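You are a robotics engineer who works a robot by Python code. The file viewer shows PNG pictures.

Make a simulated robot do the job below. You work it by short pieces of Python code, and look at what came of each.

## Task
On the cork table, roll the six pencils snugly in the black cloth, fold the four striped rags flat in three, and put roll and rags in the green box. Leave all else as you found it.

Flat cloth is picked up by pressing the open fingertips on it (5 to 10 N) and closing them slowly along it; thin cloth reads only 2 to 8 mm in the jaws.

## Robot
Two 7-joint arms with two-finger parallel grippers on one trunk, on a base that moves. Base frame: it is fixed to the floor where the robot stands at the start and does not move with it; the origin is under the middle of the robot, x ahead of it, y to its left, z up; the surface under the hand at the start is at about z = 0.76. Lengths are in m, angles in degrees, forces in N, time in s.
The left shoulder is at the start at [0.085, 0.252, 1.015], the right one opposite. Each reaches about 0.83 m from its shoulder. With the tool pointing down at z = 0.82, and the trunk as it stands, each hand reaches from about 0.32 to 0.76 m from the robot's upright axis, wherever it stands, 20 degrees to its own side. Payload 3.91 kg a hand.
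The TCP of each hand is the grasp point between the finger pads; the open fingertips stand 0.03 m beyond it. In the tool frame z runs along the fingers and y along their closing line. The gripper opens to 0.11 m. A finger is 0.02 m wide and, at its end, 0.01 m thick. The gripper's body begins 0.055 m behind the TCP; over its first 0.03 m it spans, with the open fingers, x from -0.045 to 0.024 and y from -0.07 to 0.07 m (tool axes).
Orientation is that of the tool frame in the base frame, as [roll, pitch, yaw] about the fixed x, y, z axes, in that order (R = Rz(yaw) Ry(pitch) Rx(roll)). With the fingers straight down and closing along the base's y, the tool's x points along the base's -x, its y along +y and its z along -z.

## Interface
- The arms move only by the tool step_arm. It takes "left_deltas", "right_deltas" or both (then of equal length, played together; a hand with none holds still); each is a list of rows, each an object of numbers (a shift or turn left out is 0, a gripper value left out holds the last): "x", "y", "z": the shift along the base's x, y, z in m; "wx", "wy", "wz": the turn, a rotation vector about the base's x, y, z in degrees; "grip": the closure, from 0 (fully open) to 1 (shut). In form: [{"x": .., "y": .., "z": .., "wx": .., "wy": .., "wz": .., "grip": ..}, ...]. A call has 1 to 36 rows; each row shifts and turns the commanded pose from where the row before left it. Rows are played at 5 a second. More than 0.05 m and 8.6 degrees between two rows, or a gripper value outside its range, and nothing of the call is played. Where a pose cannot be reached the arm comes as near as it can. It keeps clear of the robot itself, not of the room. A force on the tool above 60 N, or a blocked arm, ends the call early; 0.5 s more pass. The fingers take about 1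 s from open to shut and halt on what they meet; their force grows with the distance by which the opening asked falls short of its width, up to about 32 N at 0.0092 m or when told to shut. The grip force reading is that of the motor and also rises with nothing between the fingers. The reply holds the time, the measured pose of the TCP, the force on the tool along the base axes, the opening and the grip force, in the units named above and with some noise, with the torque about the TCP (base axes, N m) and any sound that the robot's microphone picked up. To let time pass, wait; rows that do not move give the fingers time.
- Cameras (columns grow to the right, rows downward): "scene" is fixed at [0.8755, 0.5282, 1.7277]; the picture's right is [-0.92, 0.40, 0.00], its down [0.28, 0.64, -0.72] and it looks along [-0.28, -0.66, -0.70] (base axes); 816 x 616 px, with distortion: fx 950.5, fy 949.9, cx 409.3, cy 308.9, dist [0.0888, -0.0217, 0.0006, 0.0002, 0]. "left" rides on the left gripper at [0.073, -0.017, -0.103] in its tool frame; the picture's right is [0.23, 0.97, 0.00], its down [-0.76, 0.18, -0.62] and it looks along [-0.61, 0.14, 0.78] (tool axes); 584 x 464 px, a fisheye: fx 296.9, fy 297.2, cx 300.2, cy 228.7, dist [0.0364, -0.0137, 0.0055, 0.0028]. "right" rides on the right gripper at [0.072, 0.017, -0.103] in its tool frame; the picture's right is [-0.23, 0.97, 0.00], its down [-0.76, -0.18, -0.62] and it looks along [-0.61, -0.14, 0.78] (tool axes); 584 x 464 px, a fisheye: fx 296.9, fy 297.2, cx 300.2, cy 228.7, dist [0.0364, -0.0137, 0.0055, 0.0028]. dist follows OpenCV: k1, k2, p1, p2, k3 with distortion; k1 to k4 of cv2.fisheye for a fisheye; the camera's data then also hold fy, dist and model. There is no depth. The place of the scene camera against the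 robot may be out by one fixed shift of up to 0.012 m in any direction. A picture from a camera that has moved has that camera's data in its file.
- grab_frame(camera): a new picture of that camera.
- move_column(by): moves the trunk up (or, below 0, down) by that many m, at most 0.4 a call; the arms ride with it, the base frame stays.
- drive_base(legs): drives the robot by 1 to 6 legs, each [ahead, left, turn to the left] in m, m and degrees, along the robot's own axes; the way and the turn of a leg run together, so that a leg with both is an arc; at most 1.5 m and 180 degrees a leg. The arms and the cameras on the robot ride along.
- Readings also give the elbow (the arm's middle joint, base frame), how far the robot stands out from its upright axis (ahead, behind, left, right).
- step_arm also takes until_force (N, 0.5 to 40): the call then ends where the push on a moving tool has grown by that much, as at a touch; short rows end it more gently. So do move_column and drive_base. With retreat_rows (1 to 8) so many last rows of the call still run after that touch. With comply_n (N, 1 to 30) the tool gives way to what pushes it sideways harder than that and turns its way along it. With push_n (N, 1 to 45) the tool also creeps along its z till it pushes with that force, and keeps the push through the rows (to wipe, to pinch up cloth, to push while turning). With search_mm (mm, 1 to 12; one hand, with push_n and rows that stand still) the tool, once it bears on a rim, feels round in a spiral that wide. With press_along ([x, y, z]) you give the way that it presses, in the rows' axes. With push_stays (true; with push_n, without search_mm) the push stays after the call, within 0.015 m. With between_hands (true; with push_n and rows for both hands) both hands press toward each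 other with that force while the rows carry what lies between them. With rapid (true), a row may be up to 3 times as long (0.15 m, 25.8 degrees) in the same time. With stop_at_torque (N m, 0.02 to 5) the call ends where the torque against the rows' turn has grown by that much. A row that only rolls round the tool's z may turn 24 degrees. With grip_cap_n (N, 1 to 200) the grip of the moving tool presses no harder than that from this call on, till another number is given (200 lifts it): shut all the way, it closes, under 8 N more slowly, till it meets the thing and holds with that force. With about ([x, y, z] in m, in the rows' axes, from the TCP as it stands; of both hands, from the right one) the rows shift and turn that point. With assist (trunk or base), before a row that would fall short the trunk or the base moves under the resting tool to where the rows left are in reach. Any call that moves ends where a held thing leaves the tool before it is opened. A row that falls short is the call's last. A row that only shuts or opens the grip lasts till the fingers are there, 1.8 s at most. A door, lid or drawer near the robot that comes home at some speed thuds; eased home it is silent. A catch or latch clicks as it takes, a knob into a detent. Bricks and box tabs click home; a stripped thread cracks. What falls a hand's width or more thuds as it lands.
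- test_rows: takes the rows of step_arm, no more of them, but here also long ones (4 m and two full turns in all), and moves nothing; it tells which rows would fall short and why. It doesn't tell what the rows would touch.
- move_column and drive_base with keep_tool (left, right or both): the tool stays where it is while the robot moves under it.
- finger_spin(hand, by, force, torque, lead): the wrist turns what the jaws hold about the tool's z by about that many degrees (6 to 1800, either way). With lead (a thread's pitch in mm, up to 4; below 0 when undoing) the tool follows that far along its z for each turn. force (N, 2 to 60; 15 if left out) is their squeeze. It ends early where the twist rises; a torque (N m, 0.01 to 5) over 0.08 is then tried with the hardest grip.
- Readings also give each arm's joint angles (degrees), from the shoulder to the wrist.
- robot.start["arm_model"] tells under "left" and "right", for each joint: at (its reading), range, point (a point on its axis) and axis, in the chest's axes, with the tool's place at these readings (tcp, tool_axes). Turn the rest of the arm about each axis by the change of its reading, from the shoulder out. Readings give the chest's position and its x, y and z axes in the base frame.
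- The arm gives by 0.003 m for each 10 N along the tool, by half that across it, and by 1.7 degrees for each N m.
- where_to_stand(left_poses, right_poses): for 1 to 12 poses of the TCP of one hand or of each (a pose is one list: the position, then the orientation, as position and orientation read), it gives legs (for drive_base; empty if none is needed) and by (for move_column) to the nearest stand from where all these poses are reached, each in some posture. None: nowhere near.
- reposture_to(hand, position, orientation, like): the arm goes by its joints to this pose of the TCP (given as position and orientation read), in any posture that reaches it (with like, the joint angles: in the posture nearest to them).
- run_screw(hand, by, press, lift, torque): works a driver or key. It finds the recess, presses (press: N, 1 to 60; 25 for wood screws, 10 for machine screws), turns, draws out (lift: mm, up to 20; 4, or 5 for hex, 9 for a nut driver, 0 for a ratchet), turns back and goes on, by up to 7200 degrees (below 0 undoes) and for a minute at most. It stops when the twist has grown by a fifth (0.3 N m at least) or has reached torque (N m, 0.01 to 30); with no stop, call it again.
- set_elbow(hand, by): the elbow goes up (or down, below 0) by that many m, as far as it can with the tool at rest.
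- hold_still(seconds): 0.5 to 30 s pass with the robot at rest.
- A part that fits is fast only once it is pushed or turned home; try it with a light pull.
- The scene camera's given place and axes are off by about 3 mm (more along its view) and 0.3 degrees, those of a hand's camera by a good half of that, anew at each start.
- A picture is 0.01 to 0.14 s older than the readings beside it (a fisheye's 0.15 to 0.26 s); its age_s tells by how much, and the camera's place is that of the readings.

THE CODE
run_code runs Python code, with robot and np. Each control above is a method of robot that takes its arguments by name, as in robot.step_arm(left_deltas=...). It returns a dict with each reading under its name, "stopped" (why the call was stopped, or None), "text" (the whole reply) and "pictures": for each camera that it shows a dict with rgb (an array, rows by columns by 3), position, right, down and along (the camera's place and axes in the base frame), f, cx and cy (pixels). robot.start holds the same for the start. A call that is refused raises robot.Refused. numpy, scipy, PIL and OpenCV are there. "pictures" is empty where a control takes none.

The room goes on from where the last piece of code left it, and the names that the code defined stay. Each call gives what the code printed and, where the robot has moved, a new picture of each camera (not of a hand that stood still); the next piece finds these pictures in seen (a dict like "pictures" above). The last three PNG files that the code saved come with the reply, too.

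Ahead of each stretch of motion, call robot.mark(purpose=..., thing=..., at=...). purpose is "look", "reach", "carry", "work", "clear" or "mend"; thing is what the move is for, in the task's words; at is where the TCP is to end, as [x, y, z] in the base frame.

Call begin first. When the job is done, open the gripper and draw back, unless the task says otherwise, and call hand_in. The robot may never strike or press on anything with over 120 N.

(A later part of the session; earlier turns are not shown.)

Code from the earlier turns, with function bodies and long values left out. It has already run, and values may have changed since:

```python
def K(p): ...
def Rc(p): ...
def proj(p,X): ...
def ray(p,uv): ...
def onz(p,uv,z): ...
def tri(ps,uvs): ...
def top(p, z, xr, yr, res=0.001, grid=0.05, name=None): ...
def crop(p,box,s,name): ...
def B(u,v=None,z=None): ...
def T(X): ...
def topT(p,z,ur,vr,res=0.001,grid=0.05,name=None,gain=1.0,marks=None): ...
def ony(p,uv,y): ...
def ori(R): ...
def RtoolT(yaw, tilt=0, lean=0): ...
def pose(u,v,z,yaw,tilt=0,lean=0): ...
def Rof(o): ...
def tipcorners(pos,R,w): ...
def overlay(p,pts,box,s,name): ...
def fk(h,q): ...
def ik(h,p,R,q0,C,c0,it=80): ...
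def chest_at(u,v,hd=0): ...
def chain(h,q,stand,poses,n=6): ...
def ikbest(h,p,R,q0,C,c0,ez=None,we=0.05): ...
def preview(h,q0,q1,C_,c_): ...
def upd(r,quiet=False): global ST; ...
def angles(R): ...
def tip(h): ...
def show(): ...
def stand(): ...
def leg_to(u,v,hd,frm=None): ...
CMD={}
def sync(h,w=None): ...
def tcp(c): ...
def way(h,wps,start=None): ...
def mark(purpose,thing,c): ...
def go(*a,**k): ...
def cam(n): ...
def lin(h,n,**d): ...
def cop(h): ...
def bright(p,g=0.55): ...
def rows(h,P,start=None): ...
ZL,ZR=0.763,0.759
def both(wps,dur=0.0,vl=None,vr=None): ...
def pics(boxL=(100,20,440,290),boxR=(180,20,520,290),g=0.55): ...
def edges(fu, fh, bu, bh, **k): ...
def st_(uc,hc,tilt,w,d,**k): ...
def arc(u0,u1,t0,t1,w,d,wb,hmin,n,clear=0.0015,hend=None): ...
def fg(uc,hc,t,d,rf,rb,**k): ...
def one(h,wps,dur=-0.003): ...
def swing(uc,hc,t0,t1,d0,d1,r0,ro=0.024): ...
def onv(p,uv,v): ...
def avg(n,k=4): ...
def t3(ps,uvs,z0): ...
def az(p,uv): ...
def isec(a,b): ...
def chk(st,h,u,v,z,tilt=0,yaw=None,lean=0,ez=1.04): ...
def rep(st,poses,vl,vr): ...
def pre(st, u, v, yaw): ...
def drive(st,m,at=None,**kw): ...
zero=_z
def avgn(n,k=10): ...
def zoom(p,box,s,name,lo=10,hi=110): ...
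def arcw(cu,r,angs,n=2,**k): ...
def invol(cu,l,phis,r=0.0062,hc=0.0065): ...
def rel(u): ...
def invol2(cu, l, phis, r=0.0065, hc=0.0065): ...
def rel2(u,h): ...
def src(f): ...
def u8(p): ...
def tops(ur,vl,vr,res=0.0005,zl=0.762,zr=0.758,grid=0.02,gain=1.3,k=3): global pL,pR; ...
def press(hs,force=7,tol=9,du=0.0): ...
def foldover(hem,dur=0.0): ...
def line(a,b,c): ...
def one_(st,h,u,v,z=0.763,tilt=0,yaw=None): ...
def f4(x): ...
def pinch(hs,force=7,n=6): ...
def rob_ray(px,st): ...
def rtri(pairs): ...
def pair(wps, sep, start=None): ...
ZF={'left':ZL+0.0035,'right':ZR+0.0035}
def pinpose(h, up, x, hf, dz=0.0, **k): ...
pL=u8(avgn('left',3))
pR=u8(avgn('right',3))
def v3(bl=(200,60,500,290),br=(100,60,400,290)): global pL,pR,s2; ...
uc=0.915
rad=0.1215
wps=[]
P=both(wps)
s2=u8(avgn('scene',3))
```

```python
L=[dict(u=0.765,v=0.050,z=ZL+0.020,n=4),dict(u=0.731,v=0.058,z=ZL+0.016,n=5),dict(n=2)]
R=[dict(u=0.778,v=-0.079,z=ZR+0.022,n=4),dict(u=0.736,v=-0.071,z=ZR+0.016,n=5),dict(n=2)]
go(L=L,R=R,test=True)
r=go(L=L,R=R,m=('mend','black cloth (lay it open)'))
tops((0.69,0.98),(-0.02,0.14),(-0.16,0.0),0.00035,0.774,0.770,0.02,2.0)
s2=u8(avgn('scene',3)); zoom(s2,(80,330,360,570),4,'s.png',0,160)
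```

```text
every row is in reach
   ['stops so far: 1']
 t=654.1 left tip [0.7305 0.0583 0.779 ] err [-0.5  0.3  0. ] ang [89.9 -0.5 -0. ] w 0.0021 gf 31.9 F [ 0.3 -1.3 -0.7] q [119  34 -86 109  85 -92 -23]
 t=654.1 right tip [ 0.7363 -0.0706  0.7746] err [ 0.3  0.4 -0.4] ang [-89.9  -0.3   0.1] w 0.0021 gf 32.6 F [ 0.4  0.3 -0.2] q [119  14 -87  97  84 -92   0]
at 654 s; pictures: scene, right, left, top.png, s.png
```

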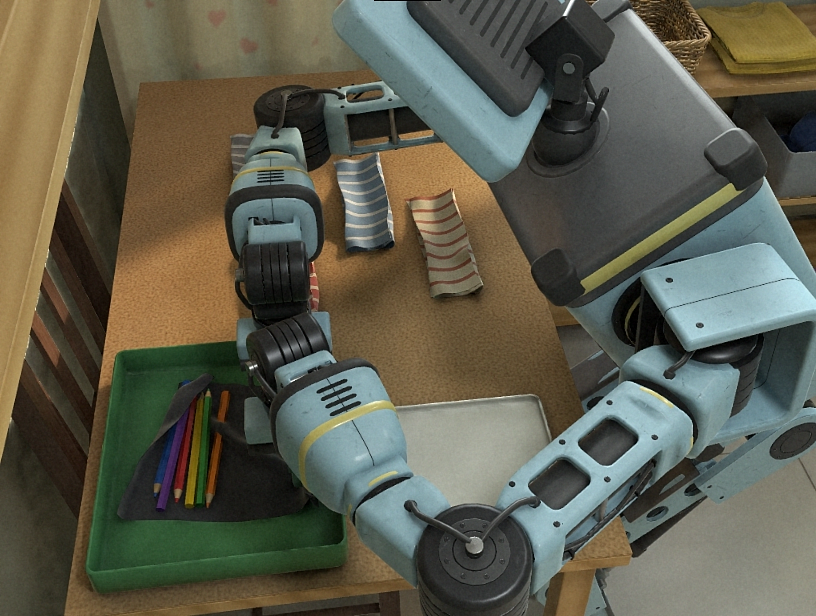

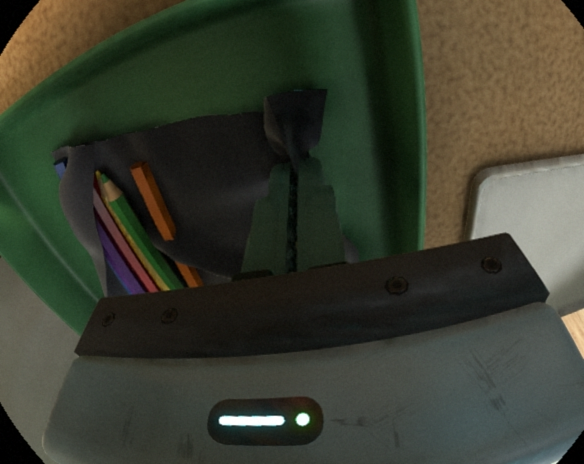

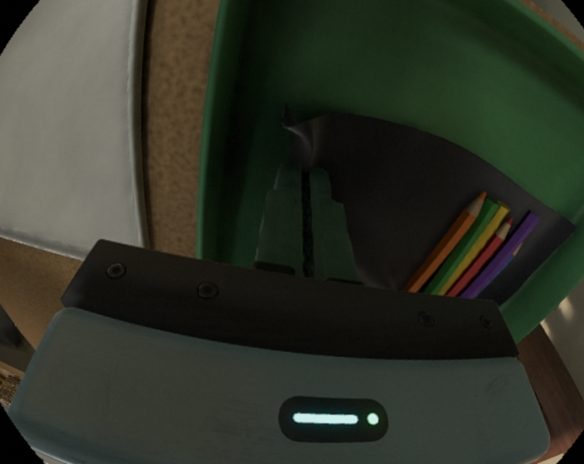

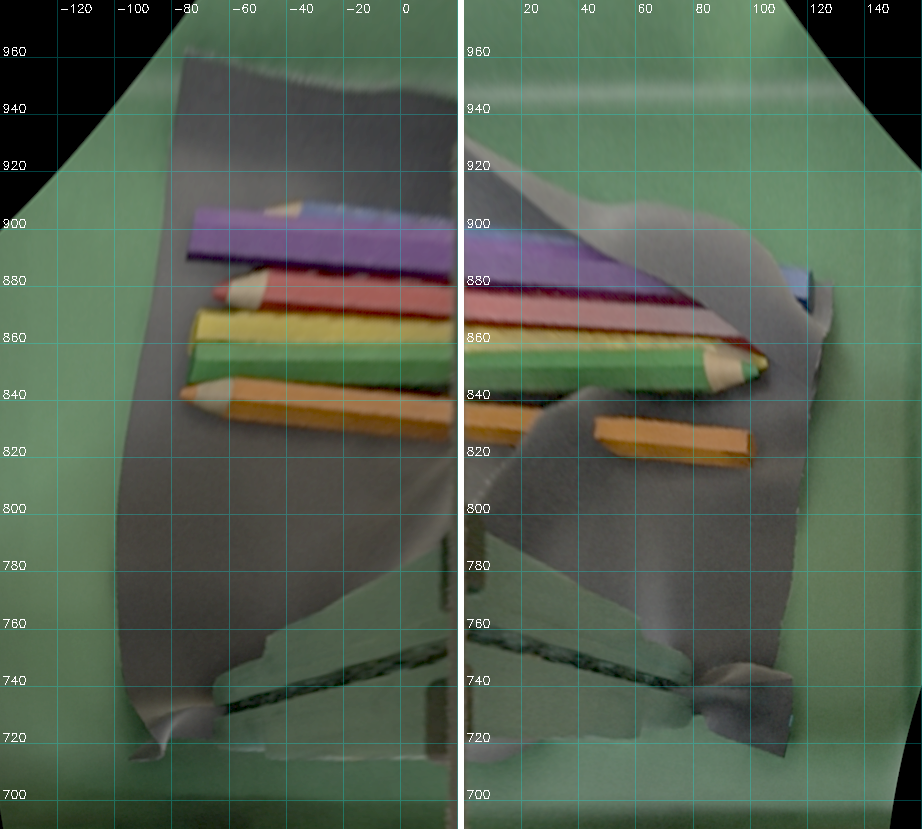

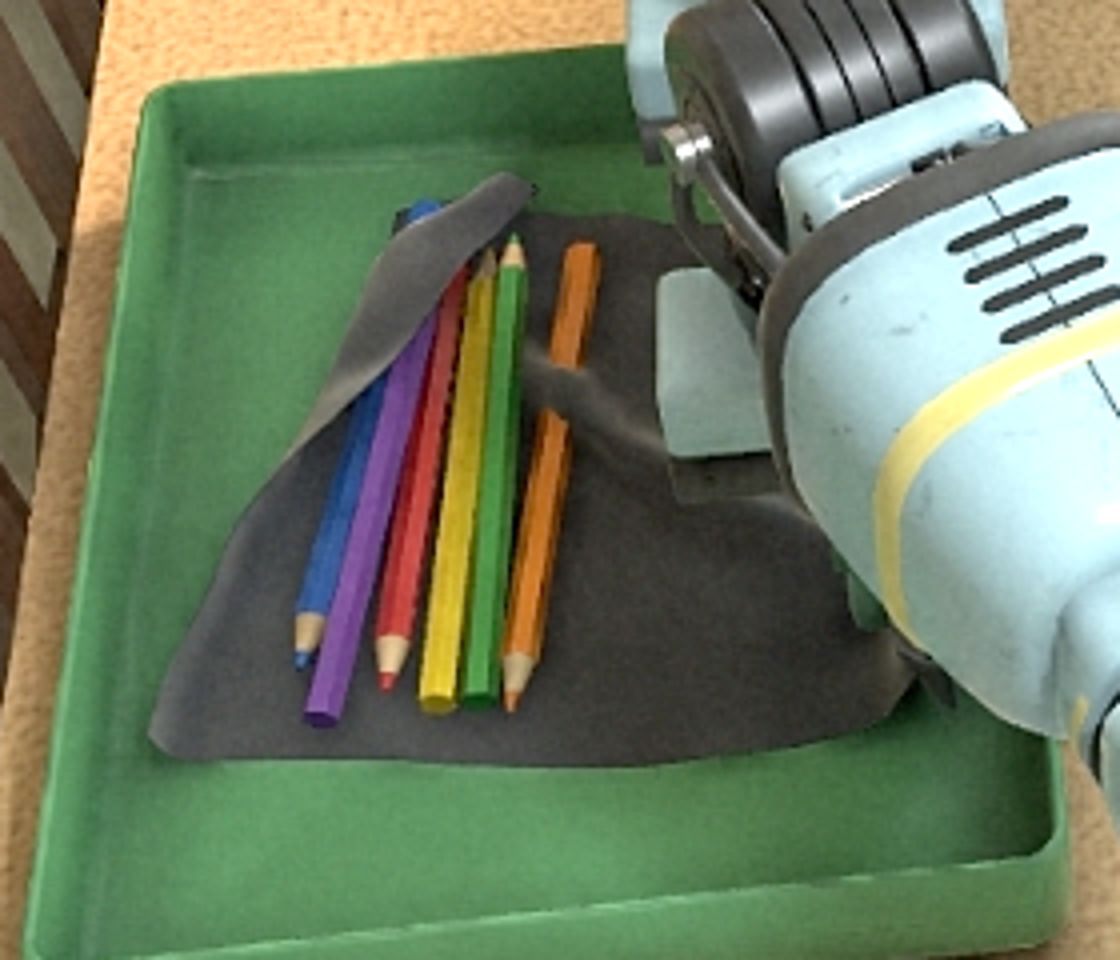

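```python
def relN(h,u,hh):
    Z=ZL if h=='left' else ZR
    out=[]
    for e in (edges(u-0.003,hh+0.004,u+0.007,hh+0.002,n=2),edges(u-0.004,hh+0.008,u+0.024,hh+0.003,n=3),edges(u-0.003,0.034,u+0.040,0.028,n=3)):
        e['z']=Z+e.pop('h'); out.append(e)
    return out
L=[dict(u=0.722,v=0.049,z=ZL+0.014,tilt=4,n=4)]+relN('left',0.722,0.014)+[dict(u=0.790,z=ZL+0.050,v=0.052,tilt=0,w=0.030,n=4),dict(u=0.815,z=ZL+0.045,n=3),dict(n=1)]
R=[dict(u=0.735,v=-0.080,z=ZR+0.014,tilt=4,n=4)]+relN('right',0.735,0.014)+[dict(u=0.780,z=ZR+0.050,v=-0.076,tilt=0,w=0.030,n=4),dict(u=0.795,z=ZR+0.045,n=3),dict(n=1)]
go(L=L,R=R,test=True)
r=go(L=L,R=R,m=('mend','black cloth (lay it open)'))
tops((0.69,0.98),(-0.04,0.12),(-0.16,0.02),0.0003,0.772,0.768,0.02,2.0)
s2=u8(avgn('scene',3)); zoom(s2,(80,330,360,570),4,'s.png',0,160)
```

```text
every row is in reach
   ['stops so far: 1']
 t=658.8 left tip [0.8146 0.0525 0.8079] err [-0.4  0.5 -0.1] ang [89.8  0.   0. ] w 0.0291 gf 0.0 F [-0.1 -1.2 -0.5] q [123  25 -85  86  88 -94 -36]
 t=658.8 right tip [ 0.7952 -0.0756  0.8041] err [0.2 0.4 0.1] ang [-89.9  -0.2   0. ] w 0.0294 gf 0.0 F [ 0.3  0.3 -0.1] q [123  12 -86  85  88 -94 -11]
at 659 s; pictures: scene, right, left, top.png, s.png
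```

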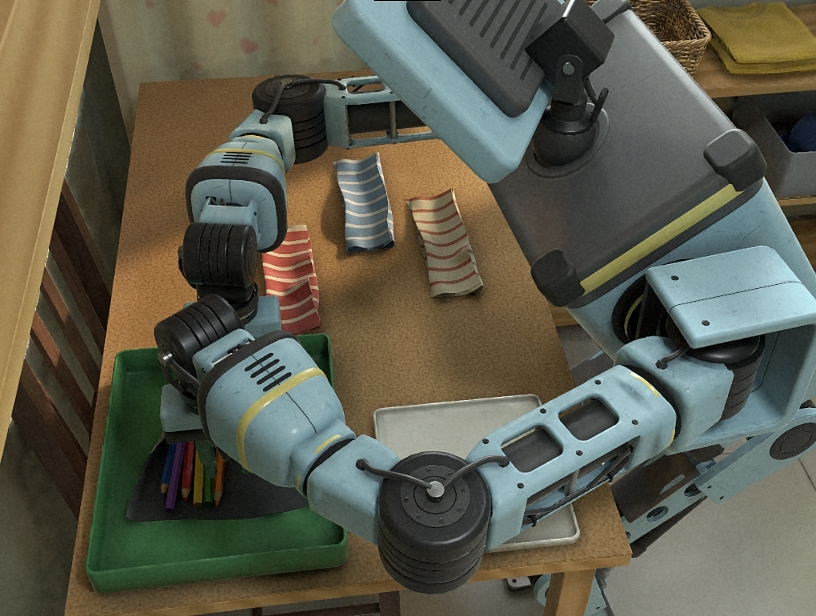

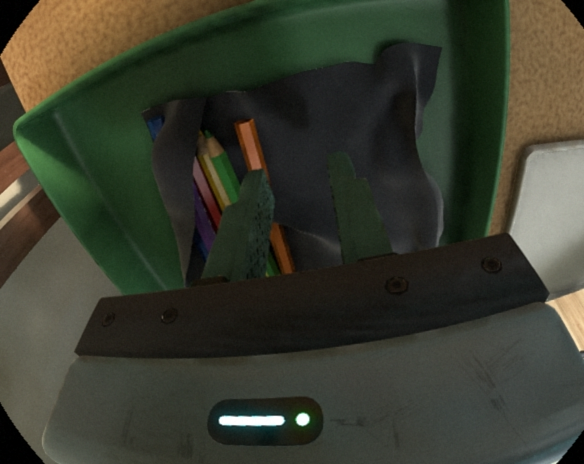

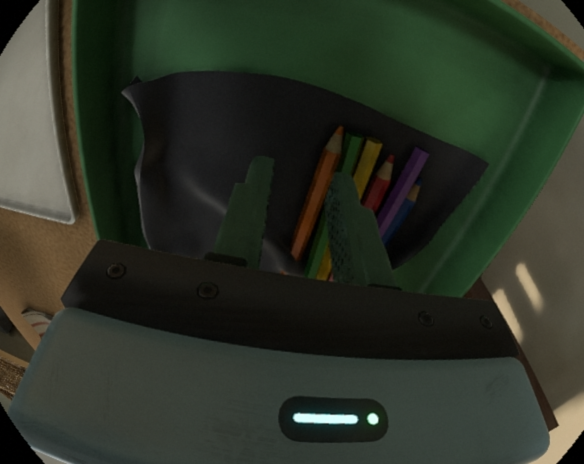

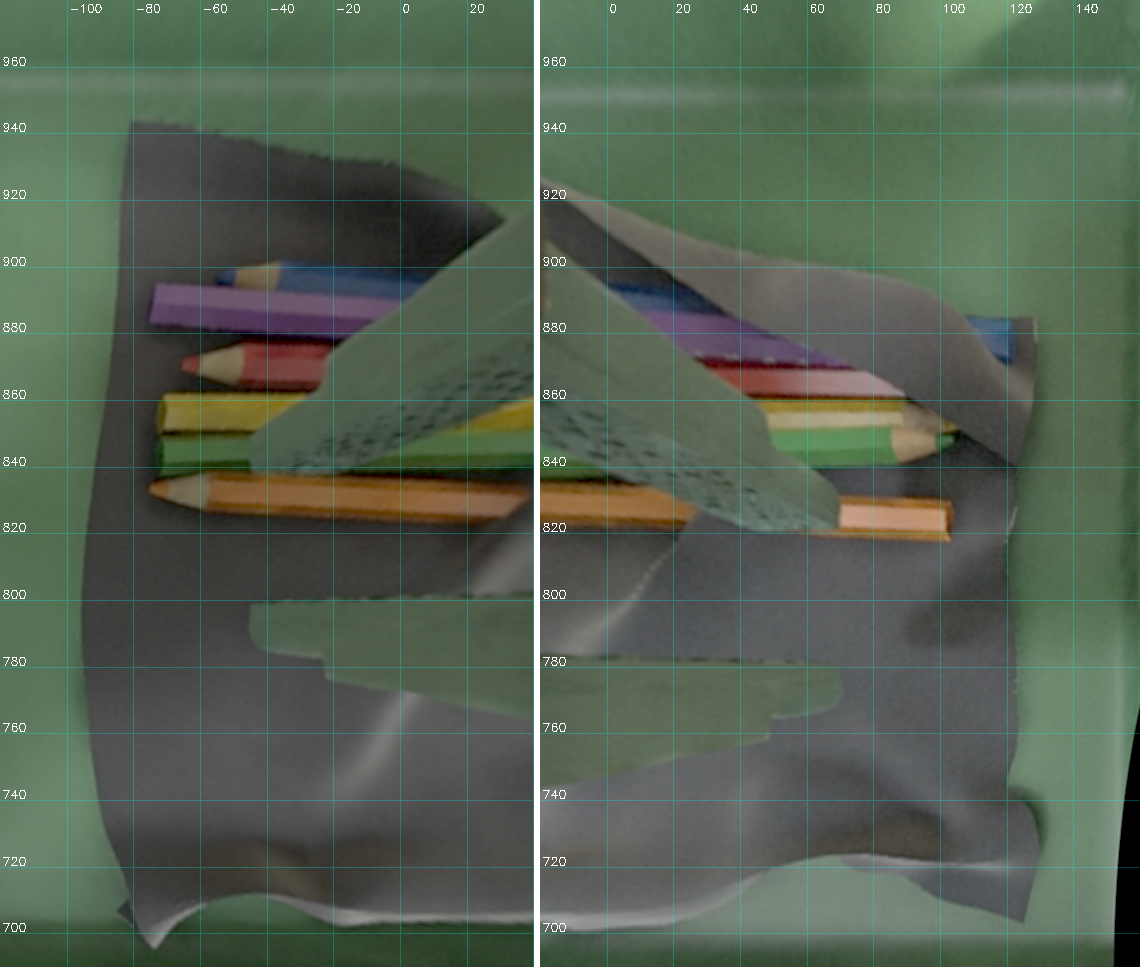

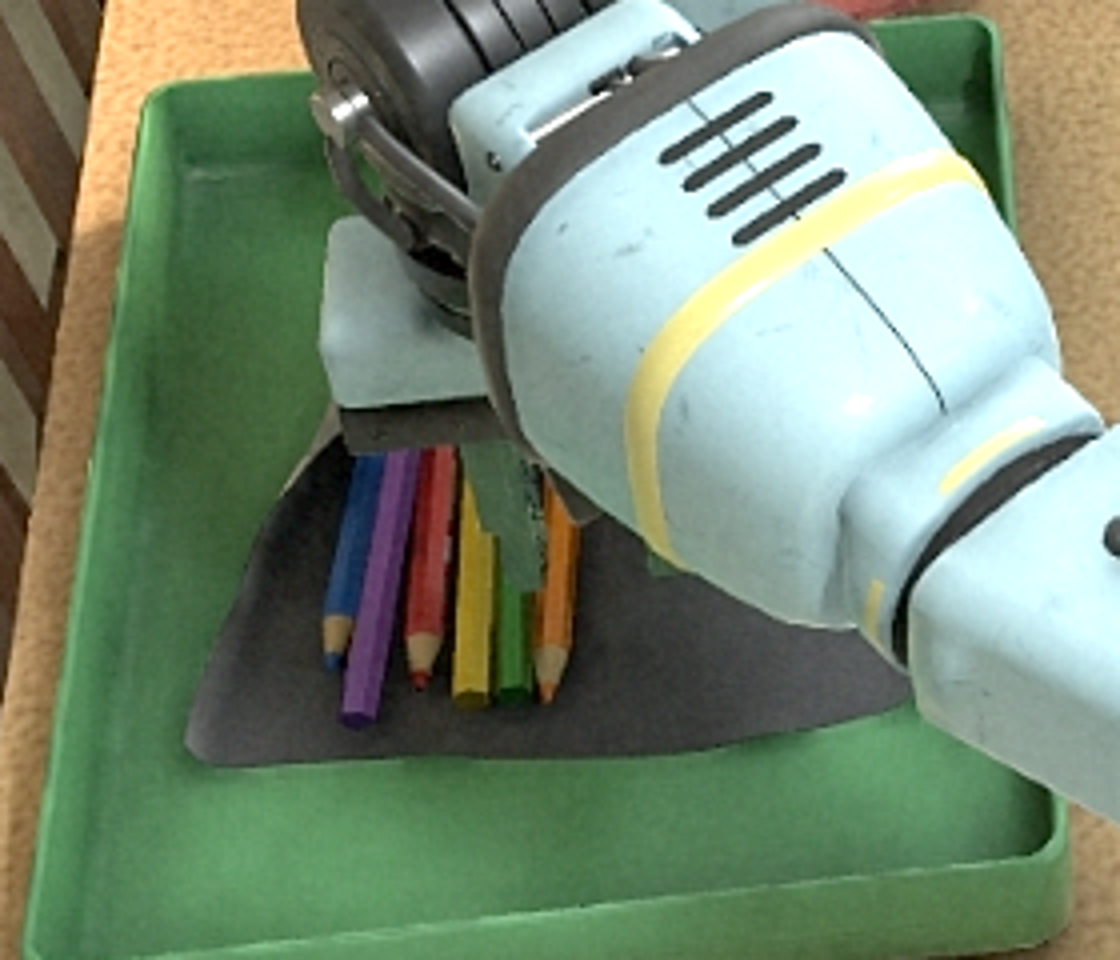

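```python
ZF['right']=0.7635; ZF['left']=0.7668
R=[dict(u=0.8222,v=-0.094,z=0.785,w=0.018,n=4),dict(z=0.7665,n=4),dict(n=1)]
L=[dict(u=0.8325,v=0.085,z=0.790,w=0.024,n=6),dict(n=3)]
r=go(R=R,L=L,m=('mend','orange pencil'),grip_cap_n=4)
tops((0.78,0.92),(-0.02,0.14),(-0.14,0.0),0.00025,0.772,0.768,0.02,2.0)
```

```text
['stops so far: 1']
 t=660.8 left tip [0.8318 0.0854 0.7907] err [-0.7  0.4  0.7] ang [89.9  0.   0. ] w 0.0242 gf 0.1 F [-0.2 -1.1 -0.8] q [121  27 -85  83  86 -93 -42]
 t=660.8 right tip [ 0.8219 -0.0938  0.7667] err [-0.3  0.2  0.2] ang [-89.9  -0.1   0. ] w 0.0195 gf 0.0 F [0.3 0.5 0. ] q [120  14 -87  81  84 -91 -17]
at 661 s; pictures: scene, right, left, top.png
```

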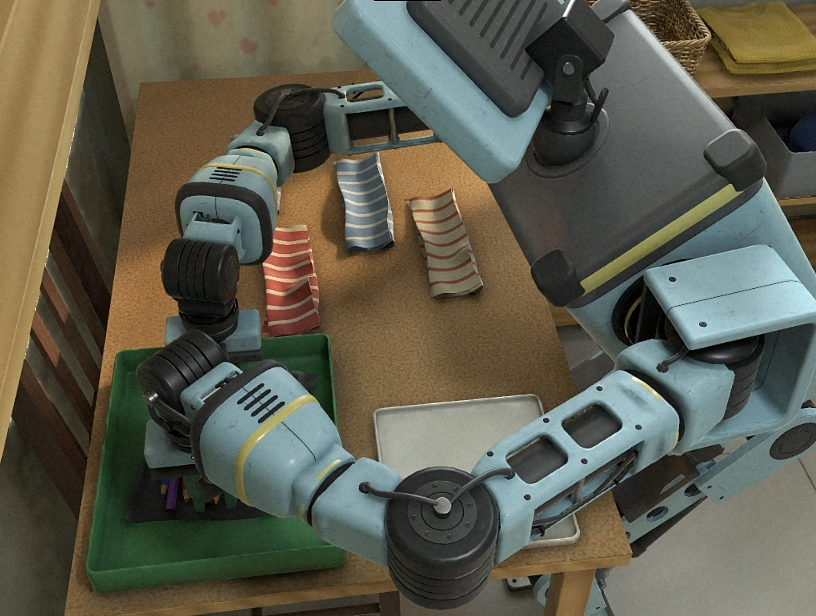

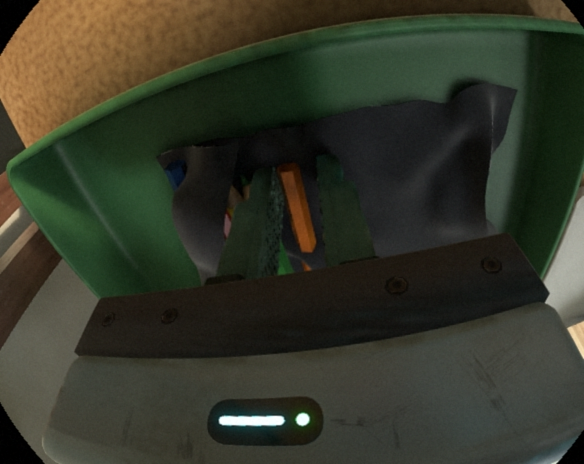

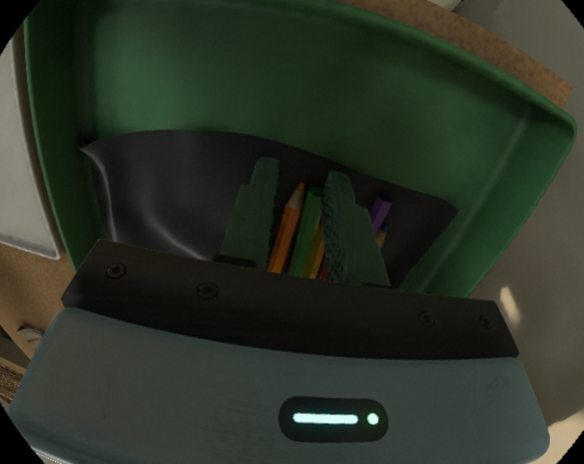

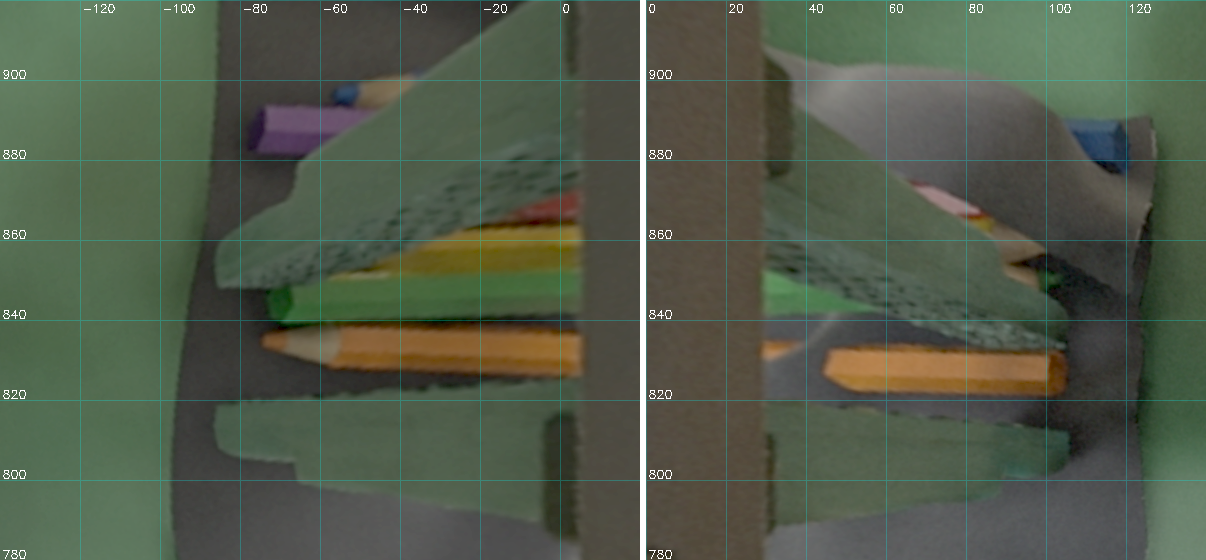

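```python
r=go(R=[dict(u=0.826,w=0.013,n=2),dict(w=0.0,n=1),dict(n=2)],m=('mend','orange pencil'),grip_cap_n=4)
r=go(R=[dict(dv=0.034,du=0.0005,n=6),dict(n=1)])
tops((0.78,0.92),(-0.02,0.14),(-0.14,0.02),0.00025,0.772,0.768,0.02,2.0)
```

```text
['stops so far: 1']
 t=662.2 right tip [ 0.8259 -0.0934  0.767 ] err [-0.1  0.6  0.5] ang [-89.9  -0.1   0. ] w 0.0094 gf 13.1 F [0.1 0.4 0. ] q [120  14 -87  80  84 -91 -18]
   ['stops so far: 1']
 t=663.7 right tip [ 0.8268 -0.06    0.7668] err [0.3 0.  0.3] ang [-89.9  -0.2   0. ] w 0.0094 gf 13.4 F [ 0.3 -0.1  0. ] q [121   8 -88  74  85 -90 -18]
at 664 s; pictures: scene, right, top.png
```

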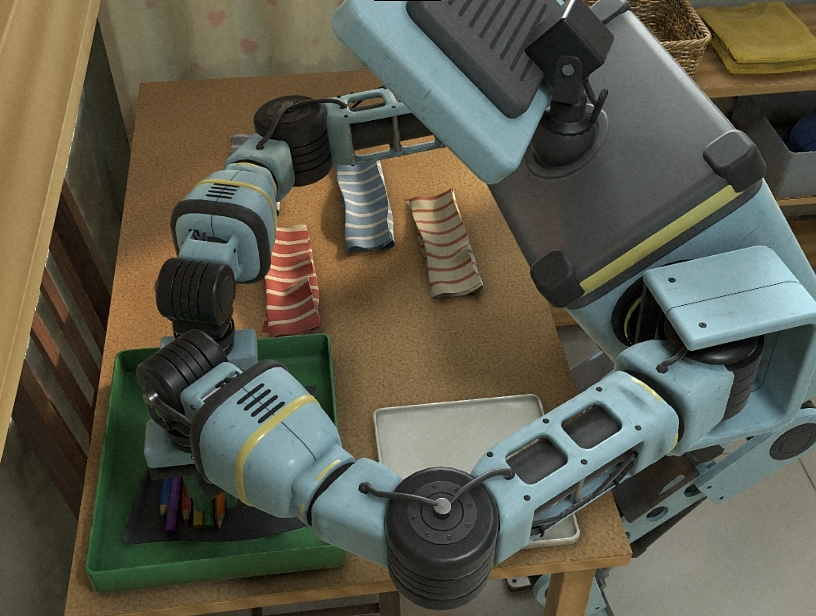

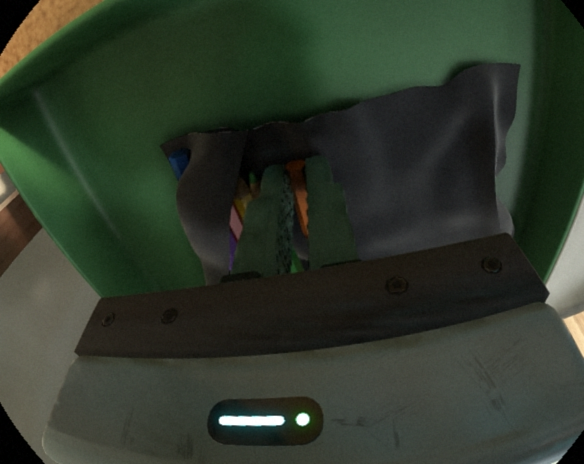

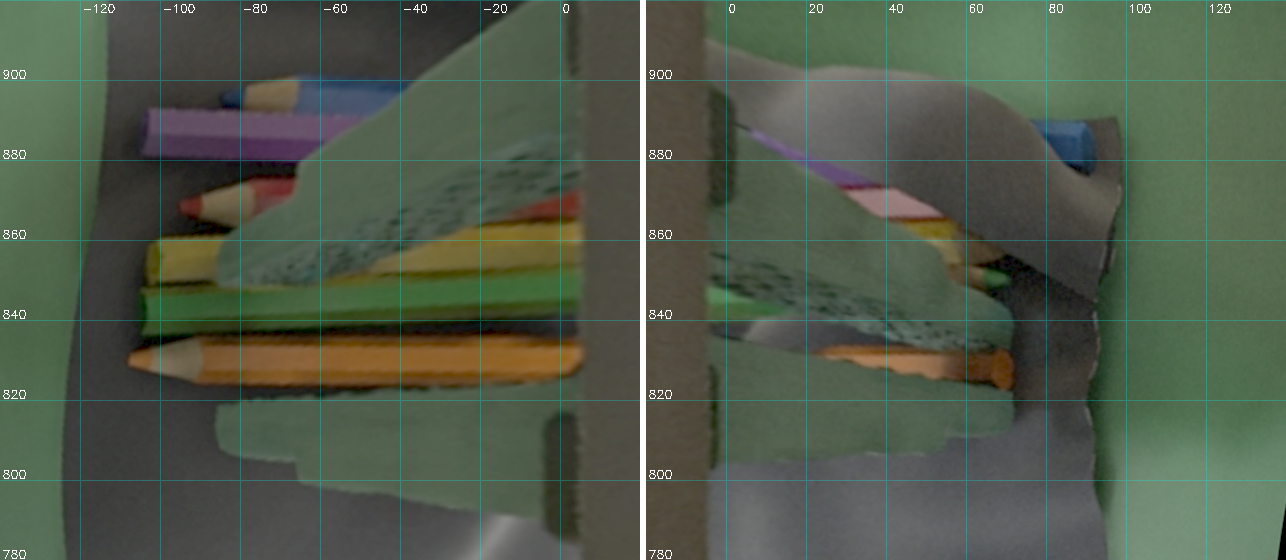

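```python
r=go(L=[dict(u=0.803,v=0.068,z=0.783,n=3),dict(u=0.798,v=0.064,z=0.770,n=3),dict(n=1)],m=('mend','black cloth (hold it down)'))
zero(('left',))
r=go(L=[dict(dz=-0.002,n=1),dict(n=4)],push_n=7,push_stays=True)
c=CMD['right'].copy(); Lg=0.168; vt=c[1]+Lg
def along(s,phi,n): 
    return dict(v=vt-s-Lg*np.cos(np.radians(phi)),z=c[2]+Lg*np.sin(np.radians(phi))+0.001,lean=-phi,n=n)
R1=[along(0.020,1,4),along(0.045,5,4),dict(n=2)]
R2=[along(0.070,12,4),along(0.090,18,3),along(0.115,21,4),along(0.142,23,4),dict(n=1)]
go(R=R1+R2,test=True)
zero(('right',))
r=go(R=R1,m=('mend','orange pencil (draw it out)'))
tops((0.78,0.92),(-0.02,0.14),(-0.14,0.02),0.00025,0.772,0.768,0.02,2.0)
```

```text
['stops so far: 1']
 t=665.2 left tip [0.7973 0.0651 0.7699] err [-0.7  1.1 -0.1] ang [89.9  0.   0. ] w 0.0242 gf 0.1 F [ 0.  -1.2 -0.5] q [120  29 -87  92  86 -91 -34]
   ['stops so far: 1']
 t=666.4 left tip [0.7981 0.0645 0.7667] err [0. 0. 0.] ang [89.9 -0.3 -0.1] w 0.0242 gf 0.1 F [-1.7 -0.1  7.3] q [119  29 -87  92  85 -91 -34]
every row is in reach
   ['stops so far: 1']
 t=668.5 right tip [ 0.8261 -0.1043  0.7828] err [-0.4  0.1  0.7] ang [-89.9  -0.2  -5.5] w 0.0094 gf 13.5 F [ 0.2  0.7 -0.4] q [123  12 -88  78  86 -96 -17]
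at 669 s; pictures: scene, right, left, top.png
```

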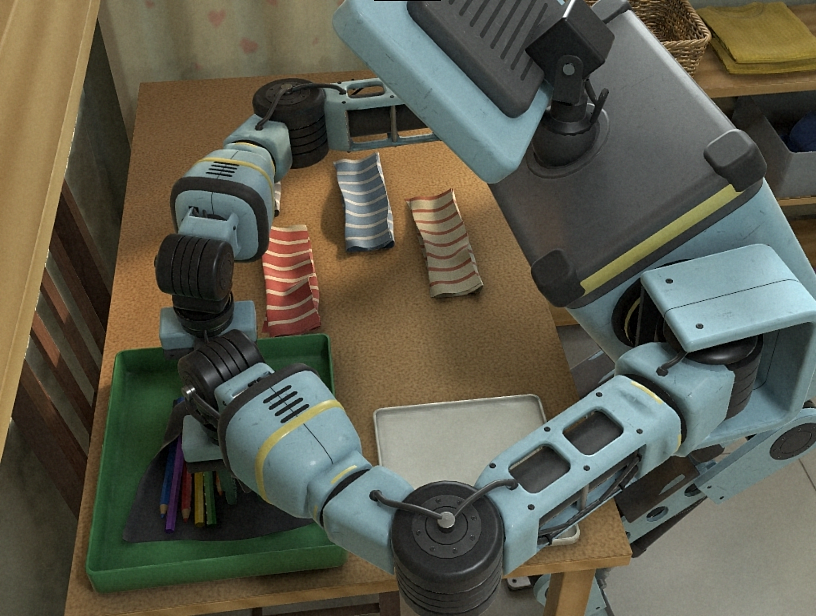

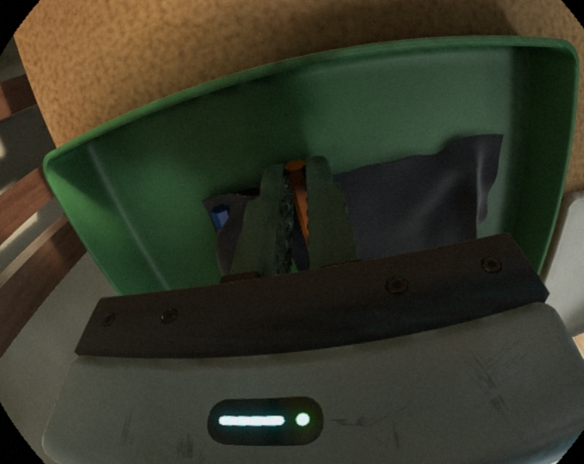

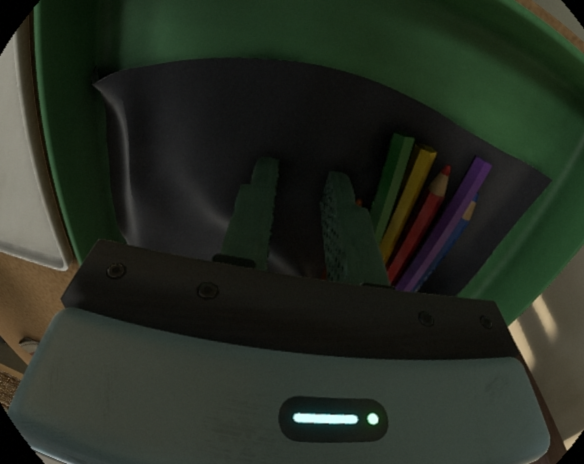

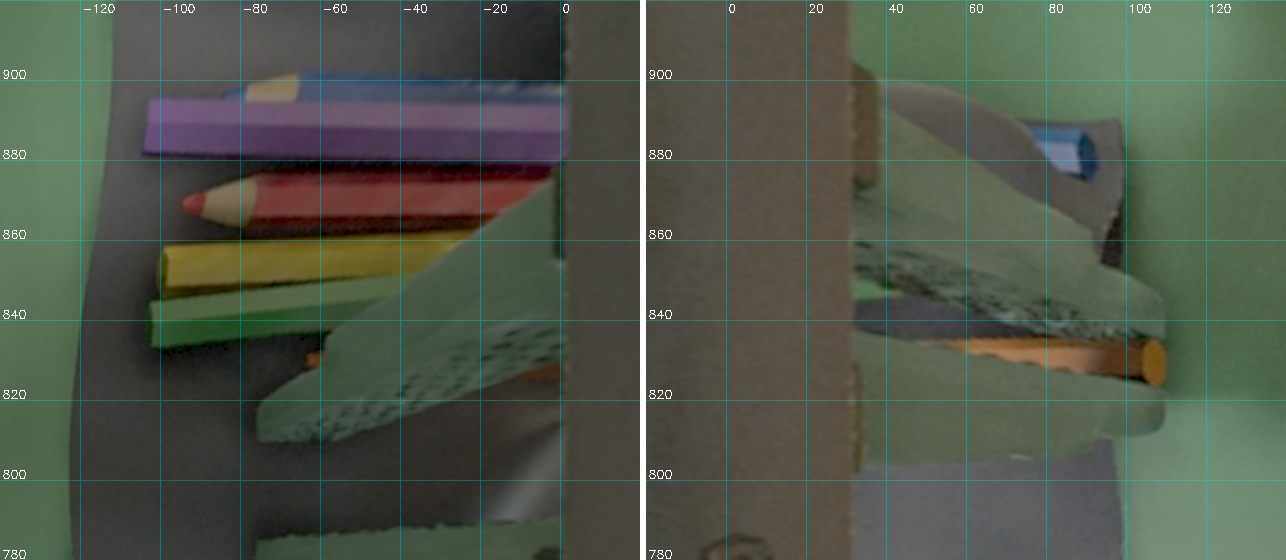

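```python
r=go(R=R2,m=('mend','orange pencil (draw it out)'))
pL=u8(avgn('left',3)); zoom(pL,(200,100,560,310),3,'l.png',0,110)
pR=u8(avgn('right',3)); zoom(pR,(180,130,420,300),4,'r.png',0,130)
s2=u8(avgn('scene',3)); zoom(s2,(80,330,360,570),4,'s.png',0,160)
```

```text
['stops so far: 1']
 t=671.9 right tip [ 0.8263 -0.1878  0.8333] err [-0.2  0.8  0.2] ang [-90.   -0.1 -23.3] w 0.0094 gf 14.1 F [0.4 0.7 0.1] q [ 137   14 -104   81   96 -103  -19]
at 672 s; pictures: scene, right, l.png, r.png, s.png
```

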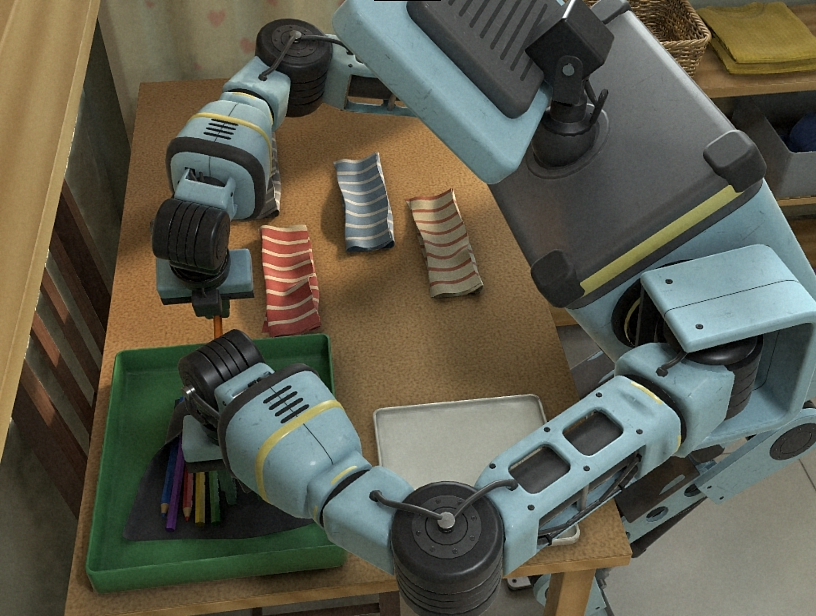

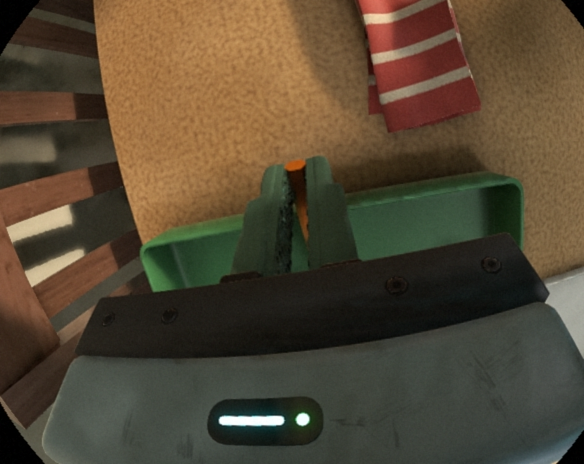

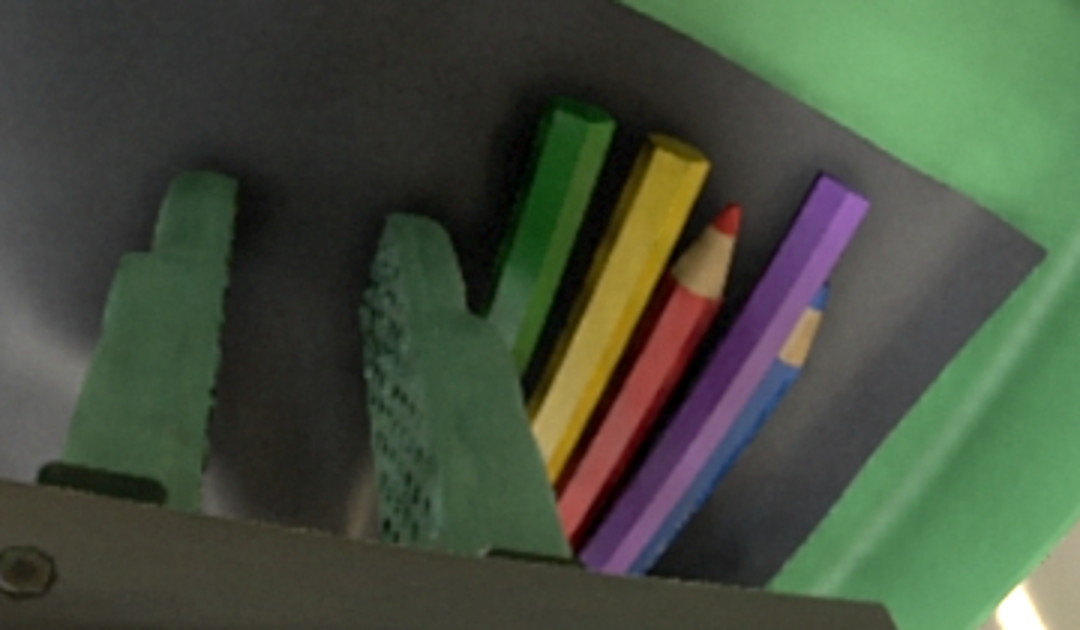

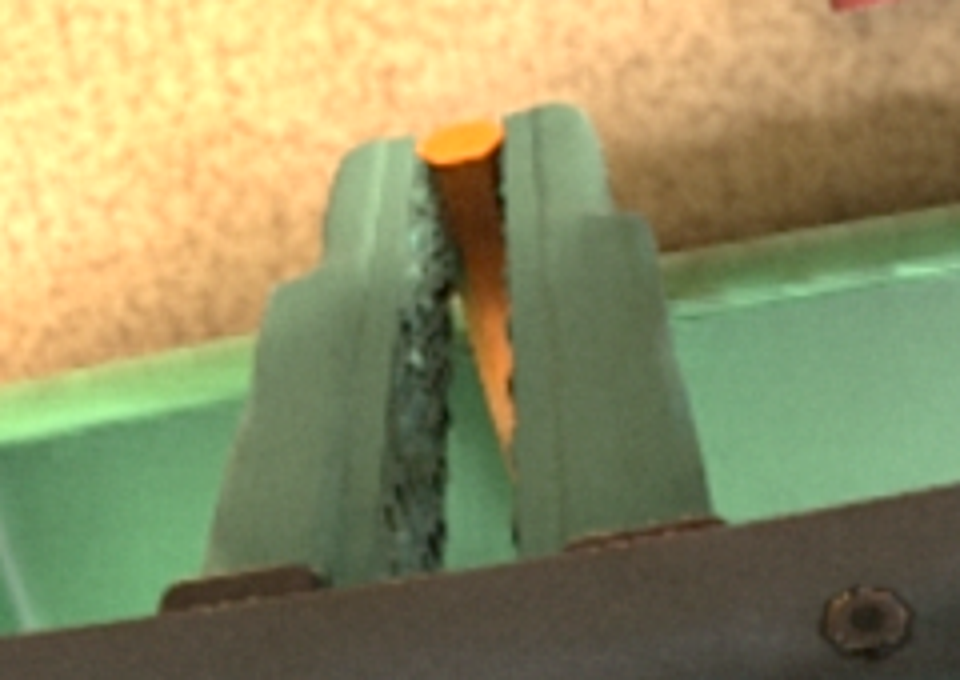

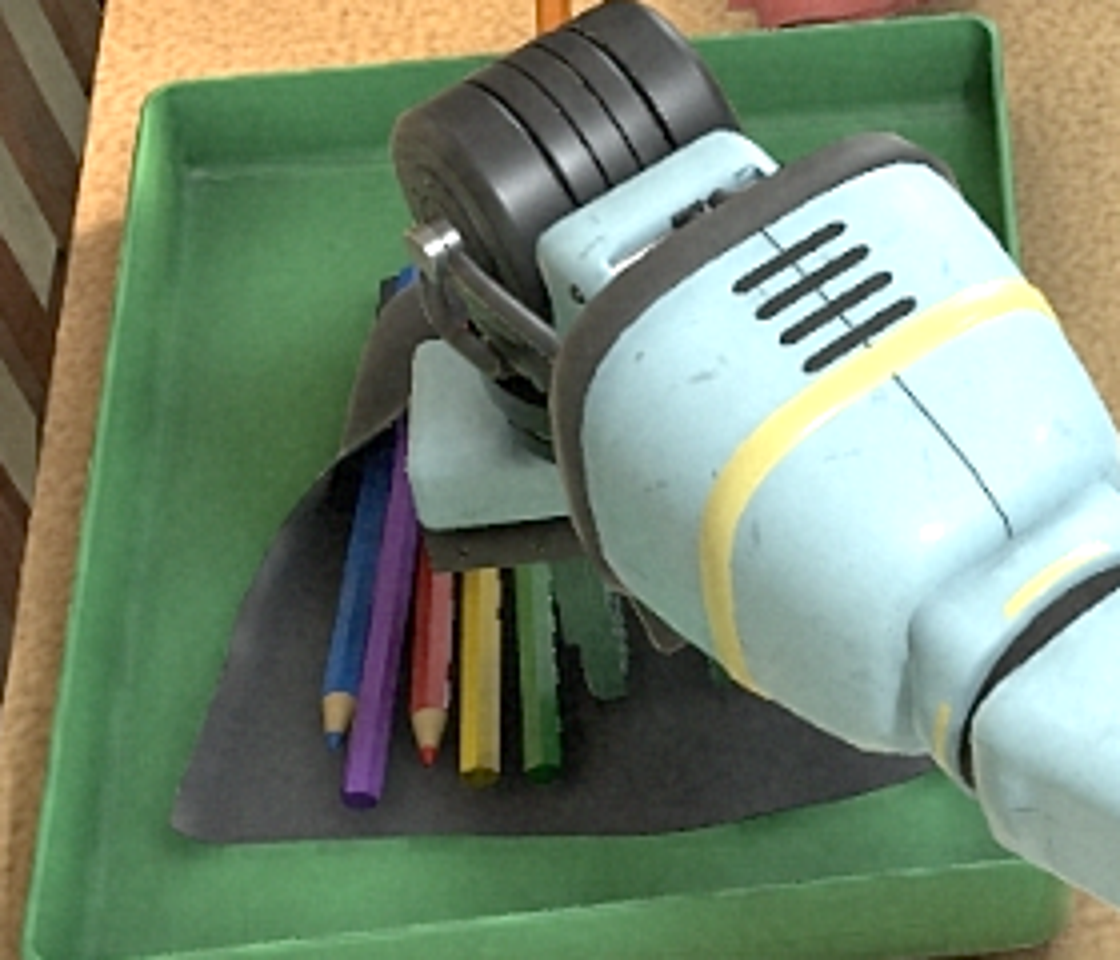

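```python
r=go(R=[dict(dv=-0.012,dz=0.003,lean=-17,n=3),dict(v=-0.190,z=0.822,lean=-6,n=3),dict(v=-0.150,z=0.816,lean=0,n=3),dict(n=1)],m=('mend','orange pencil'))
tops((0.78,0.92),(-0.02,0.14),(-0.14,0.02),0.00025,0.772,0.768,0.02,2.0)
s2=u8(avgn('scene',3)); zoom(s2,(80,330,360,570),4,'s.png',0,160)
```

```text
['stops so far: 1']
 t=674.4 right tip [ 0.8259 -0.1497  0.816 ] err [-0.6  0.3  0. ] ang [-89.9  -0.1  -0.1] w 0.0094 gf 13.0 F [ 0.7  0.3 -0.1] q [132  23 -96  88  96 -87 -19]
at 674 s; pictures: scene, right, top.png, s.png
```

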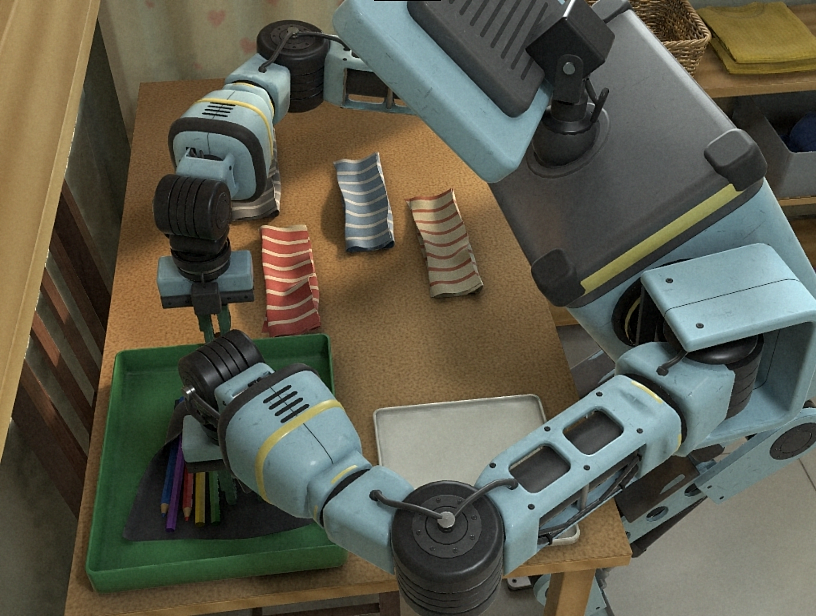

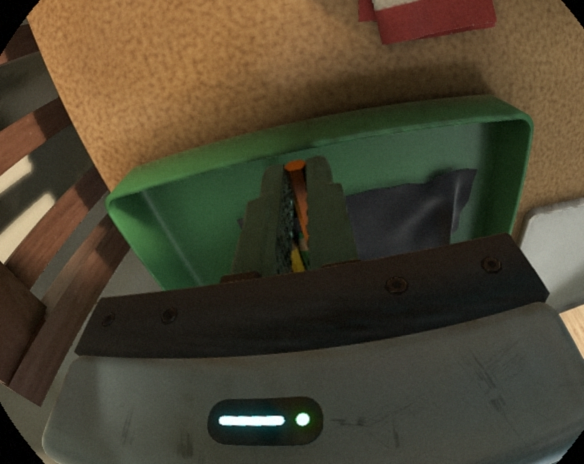

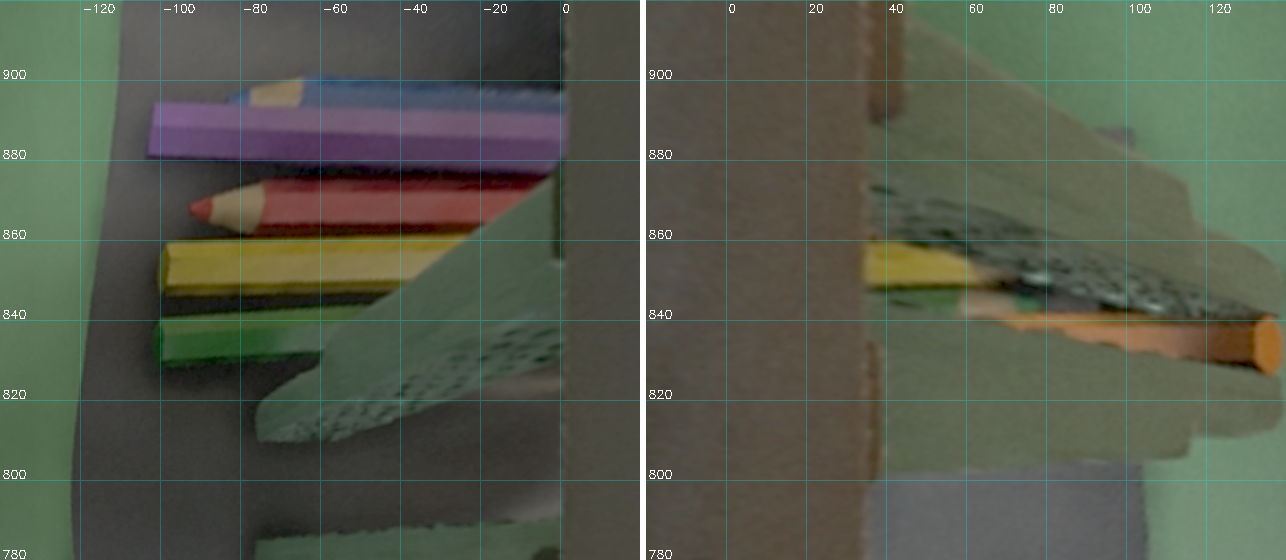

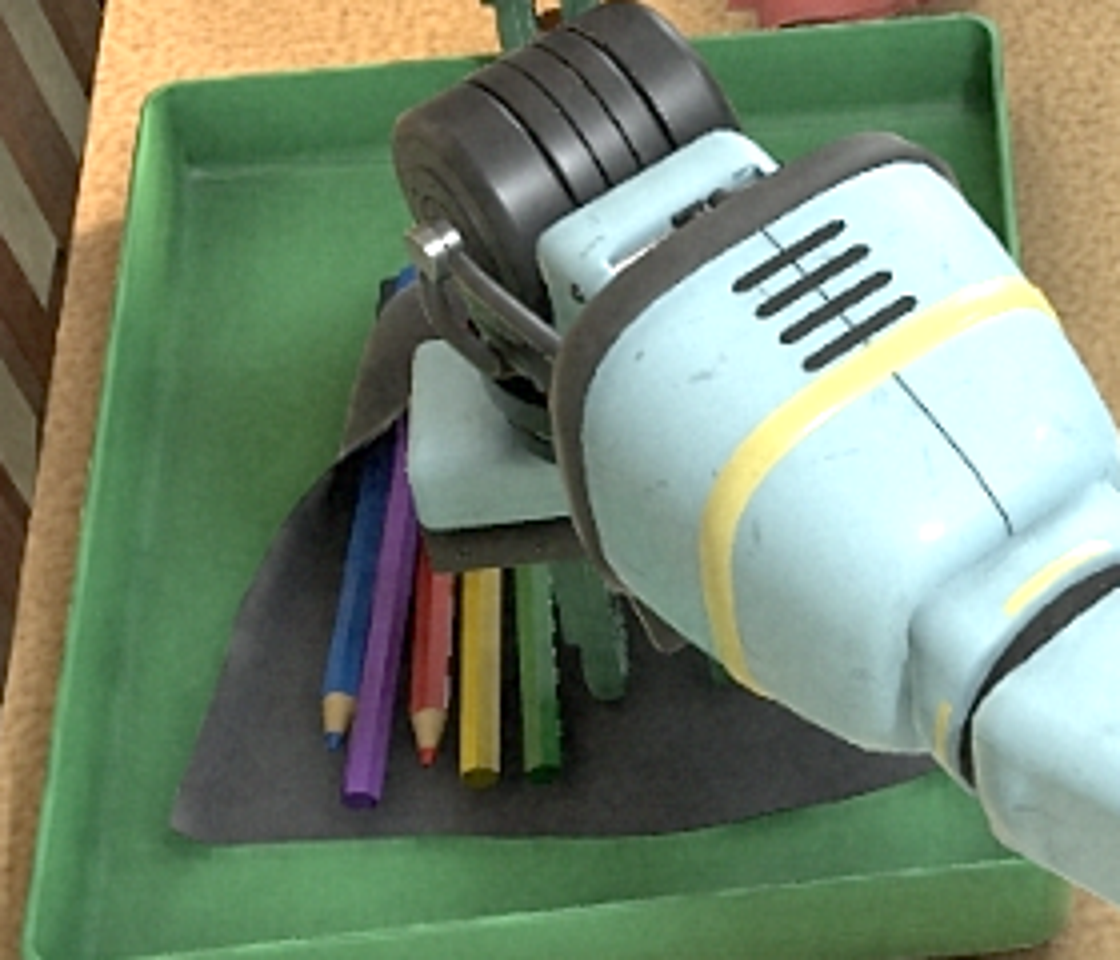

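```python
zoom(pL,(380,120,520,230),8,'l.png',0,110)
zoom(s2,(150,490,230,540),12,'s.png',0,160)
for nm,a,b in (('purple',(170,529.5),(481.7,163.3)),('yellow',(200,523.7),(426,150)),('green',(215.7,523),(393.5,138)),('redtip',(187.3,520.5),(444,169))):
    X,e=tri([(s2,a),(pL,b)]) if False else (None,None)
```

```text
at 674 s; pictures: l.png, s.png
```

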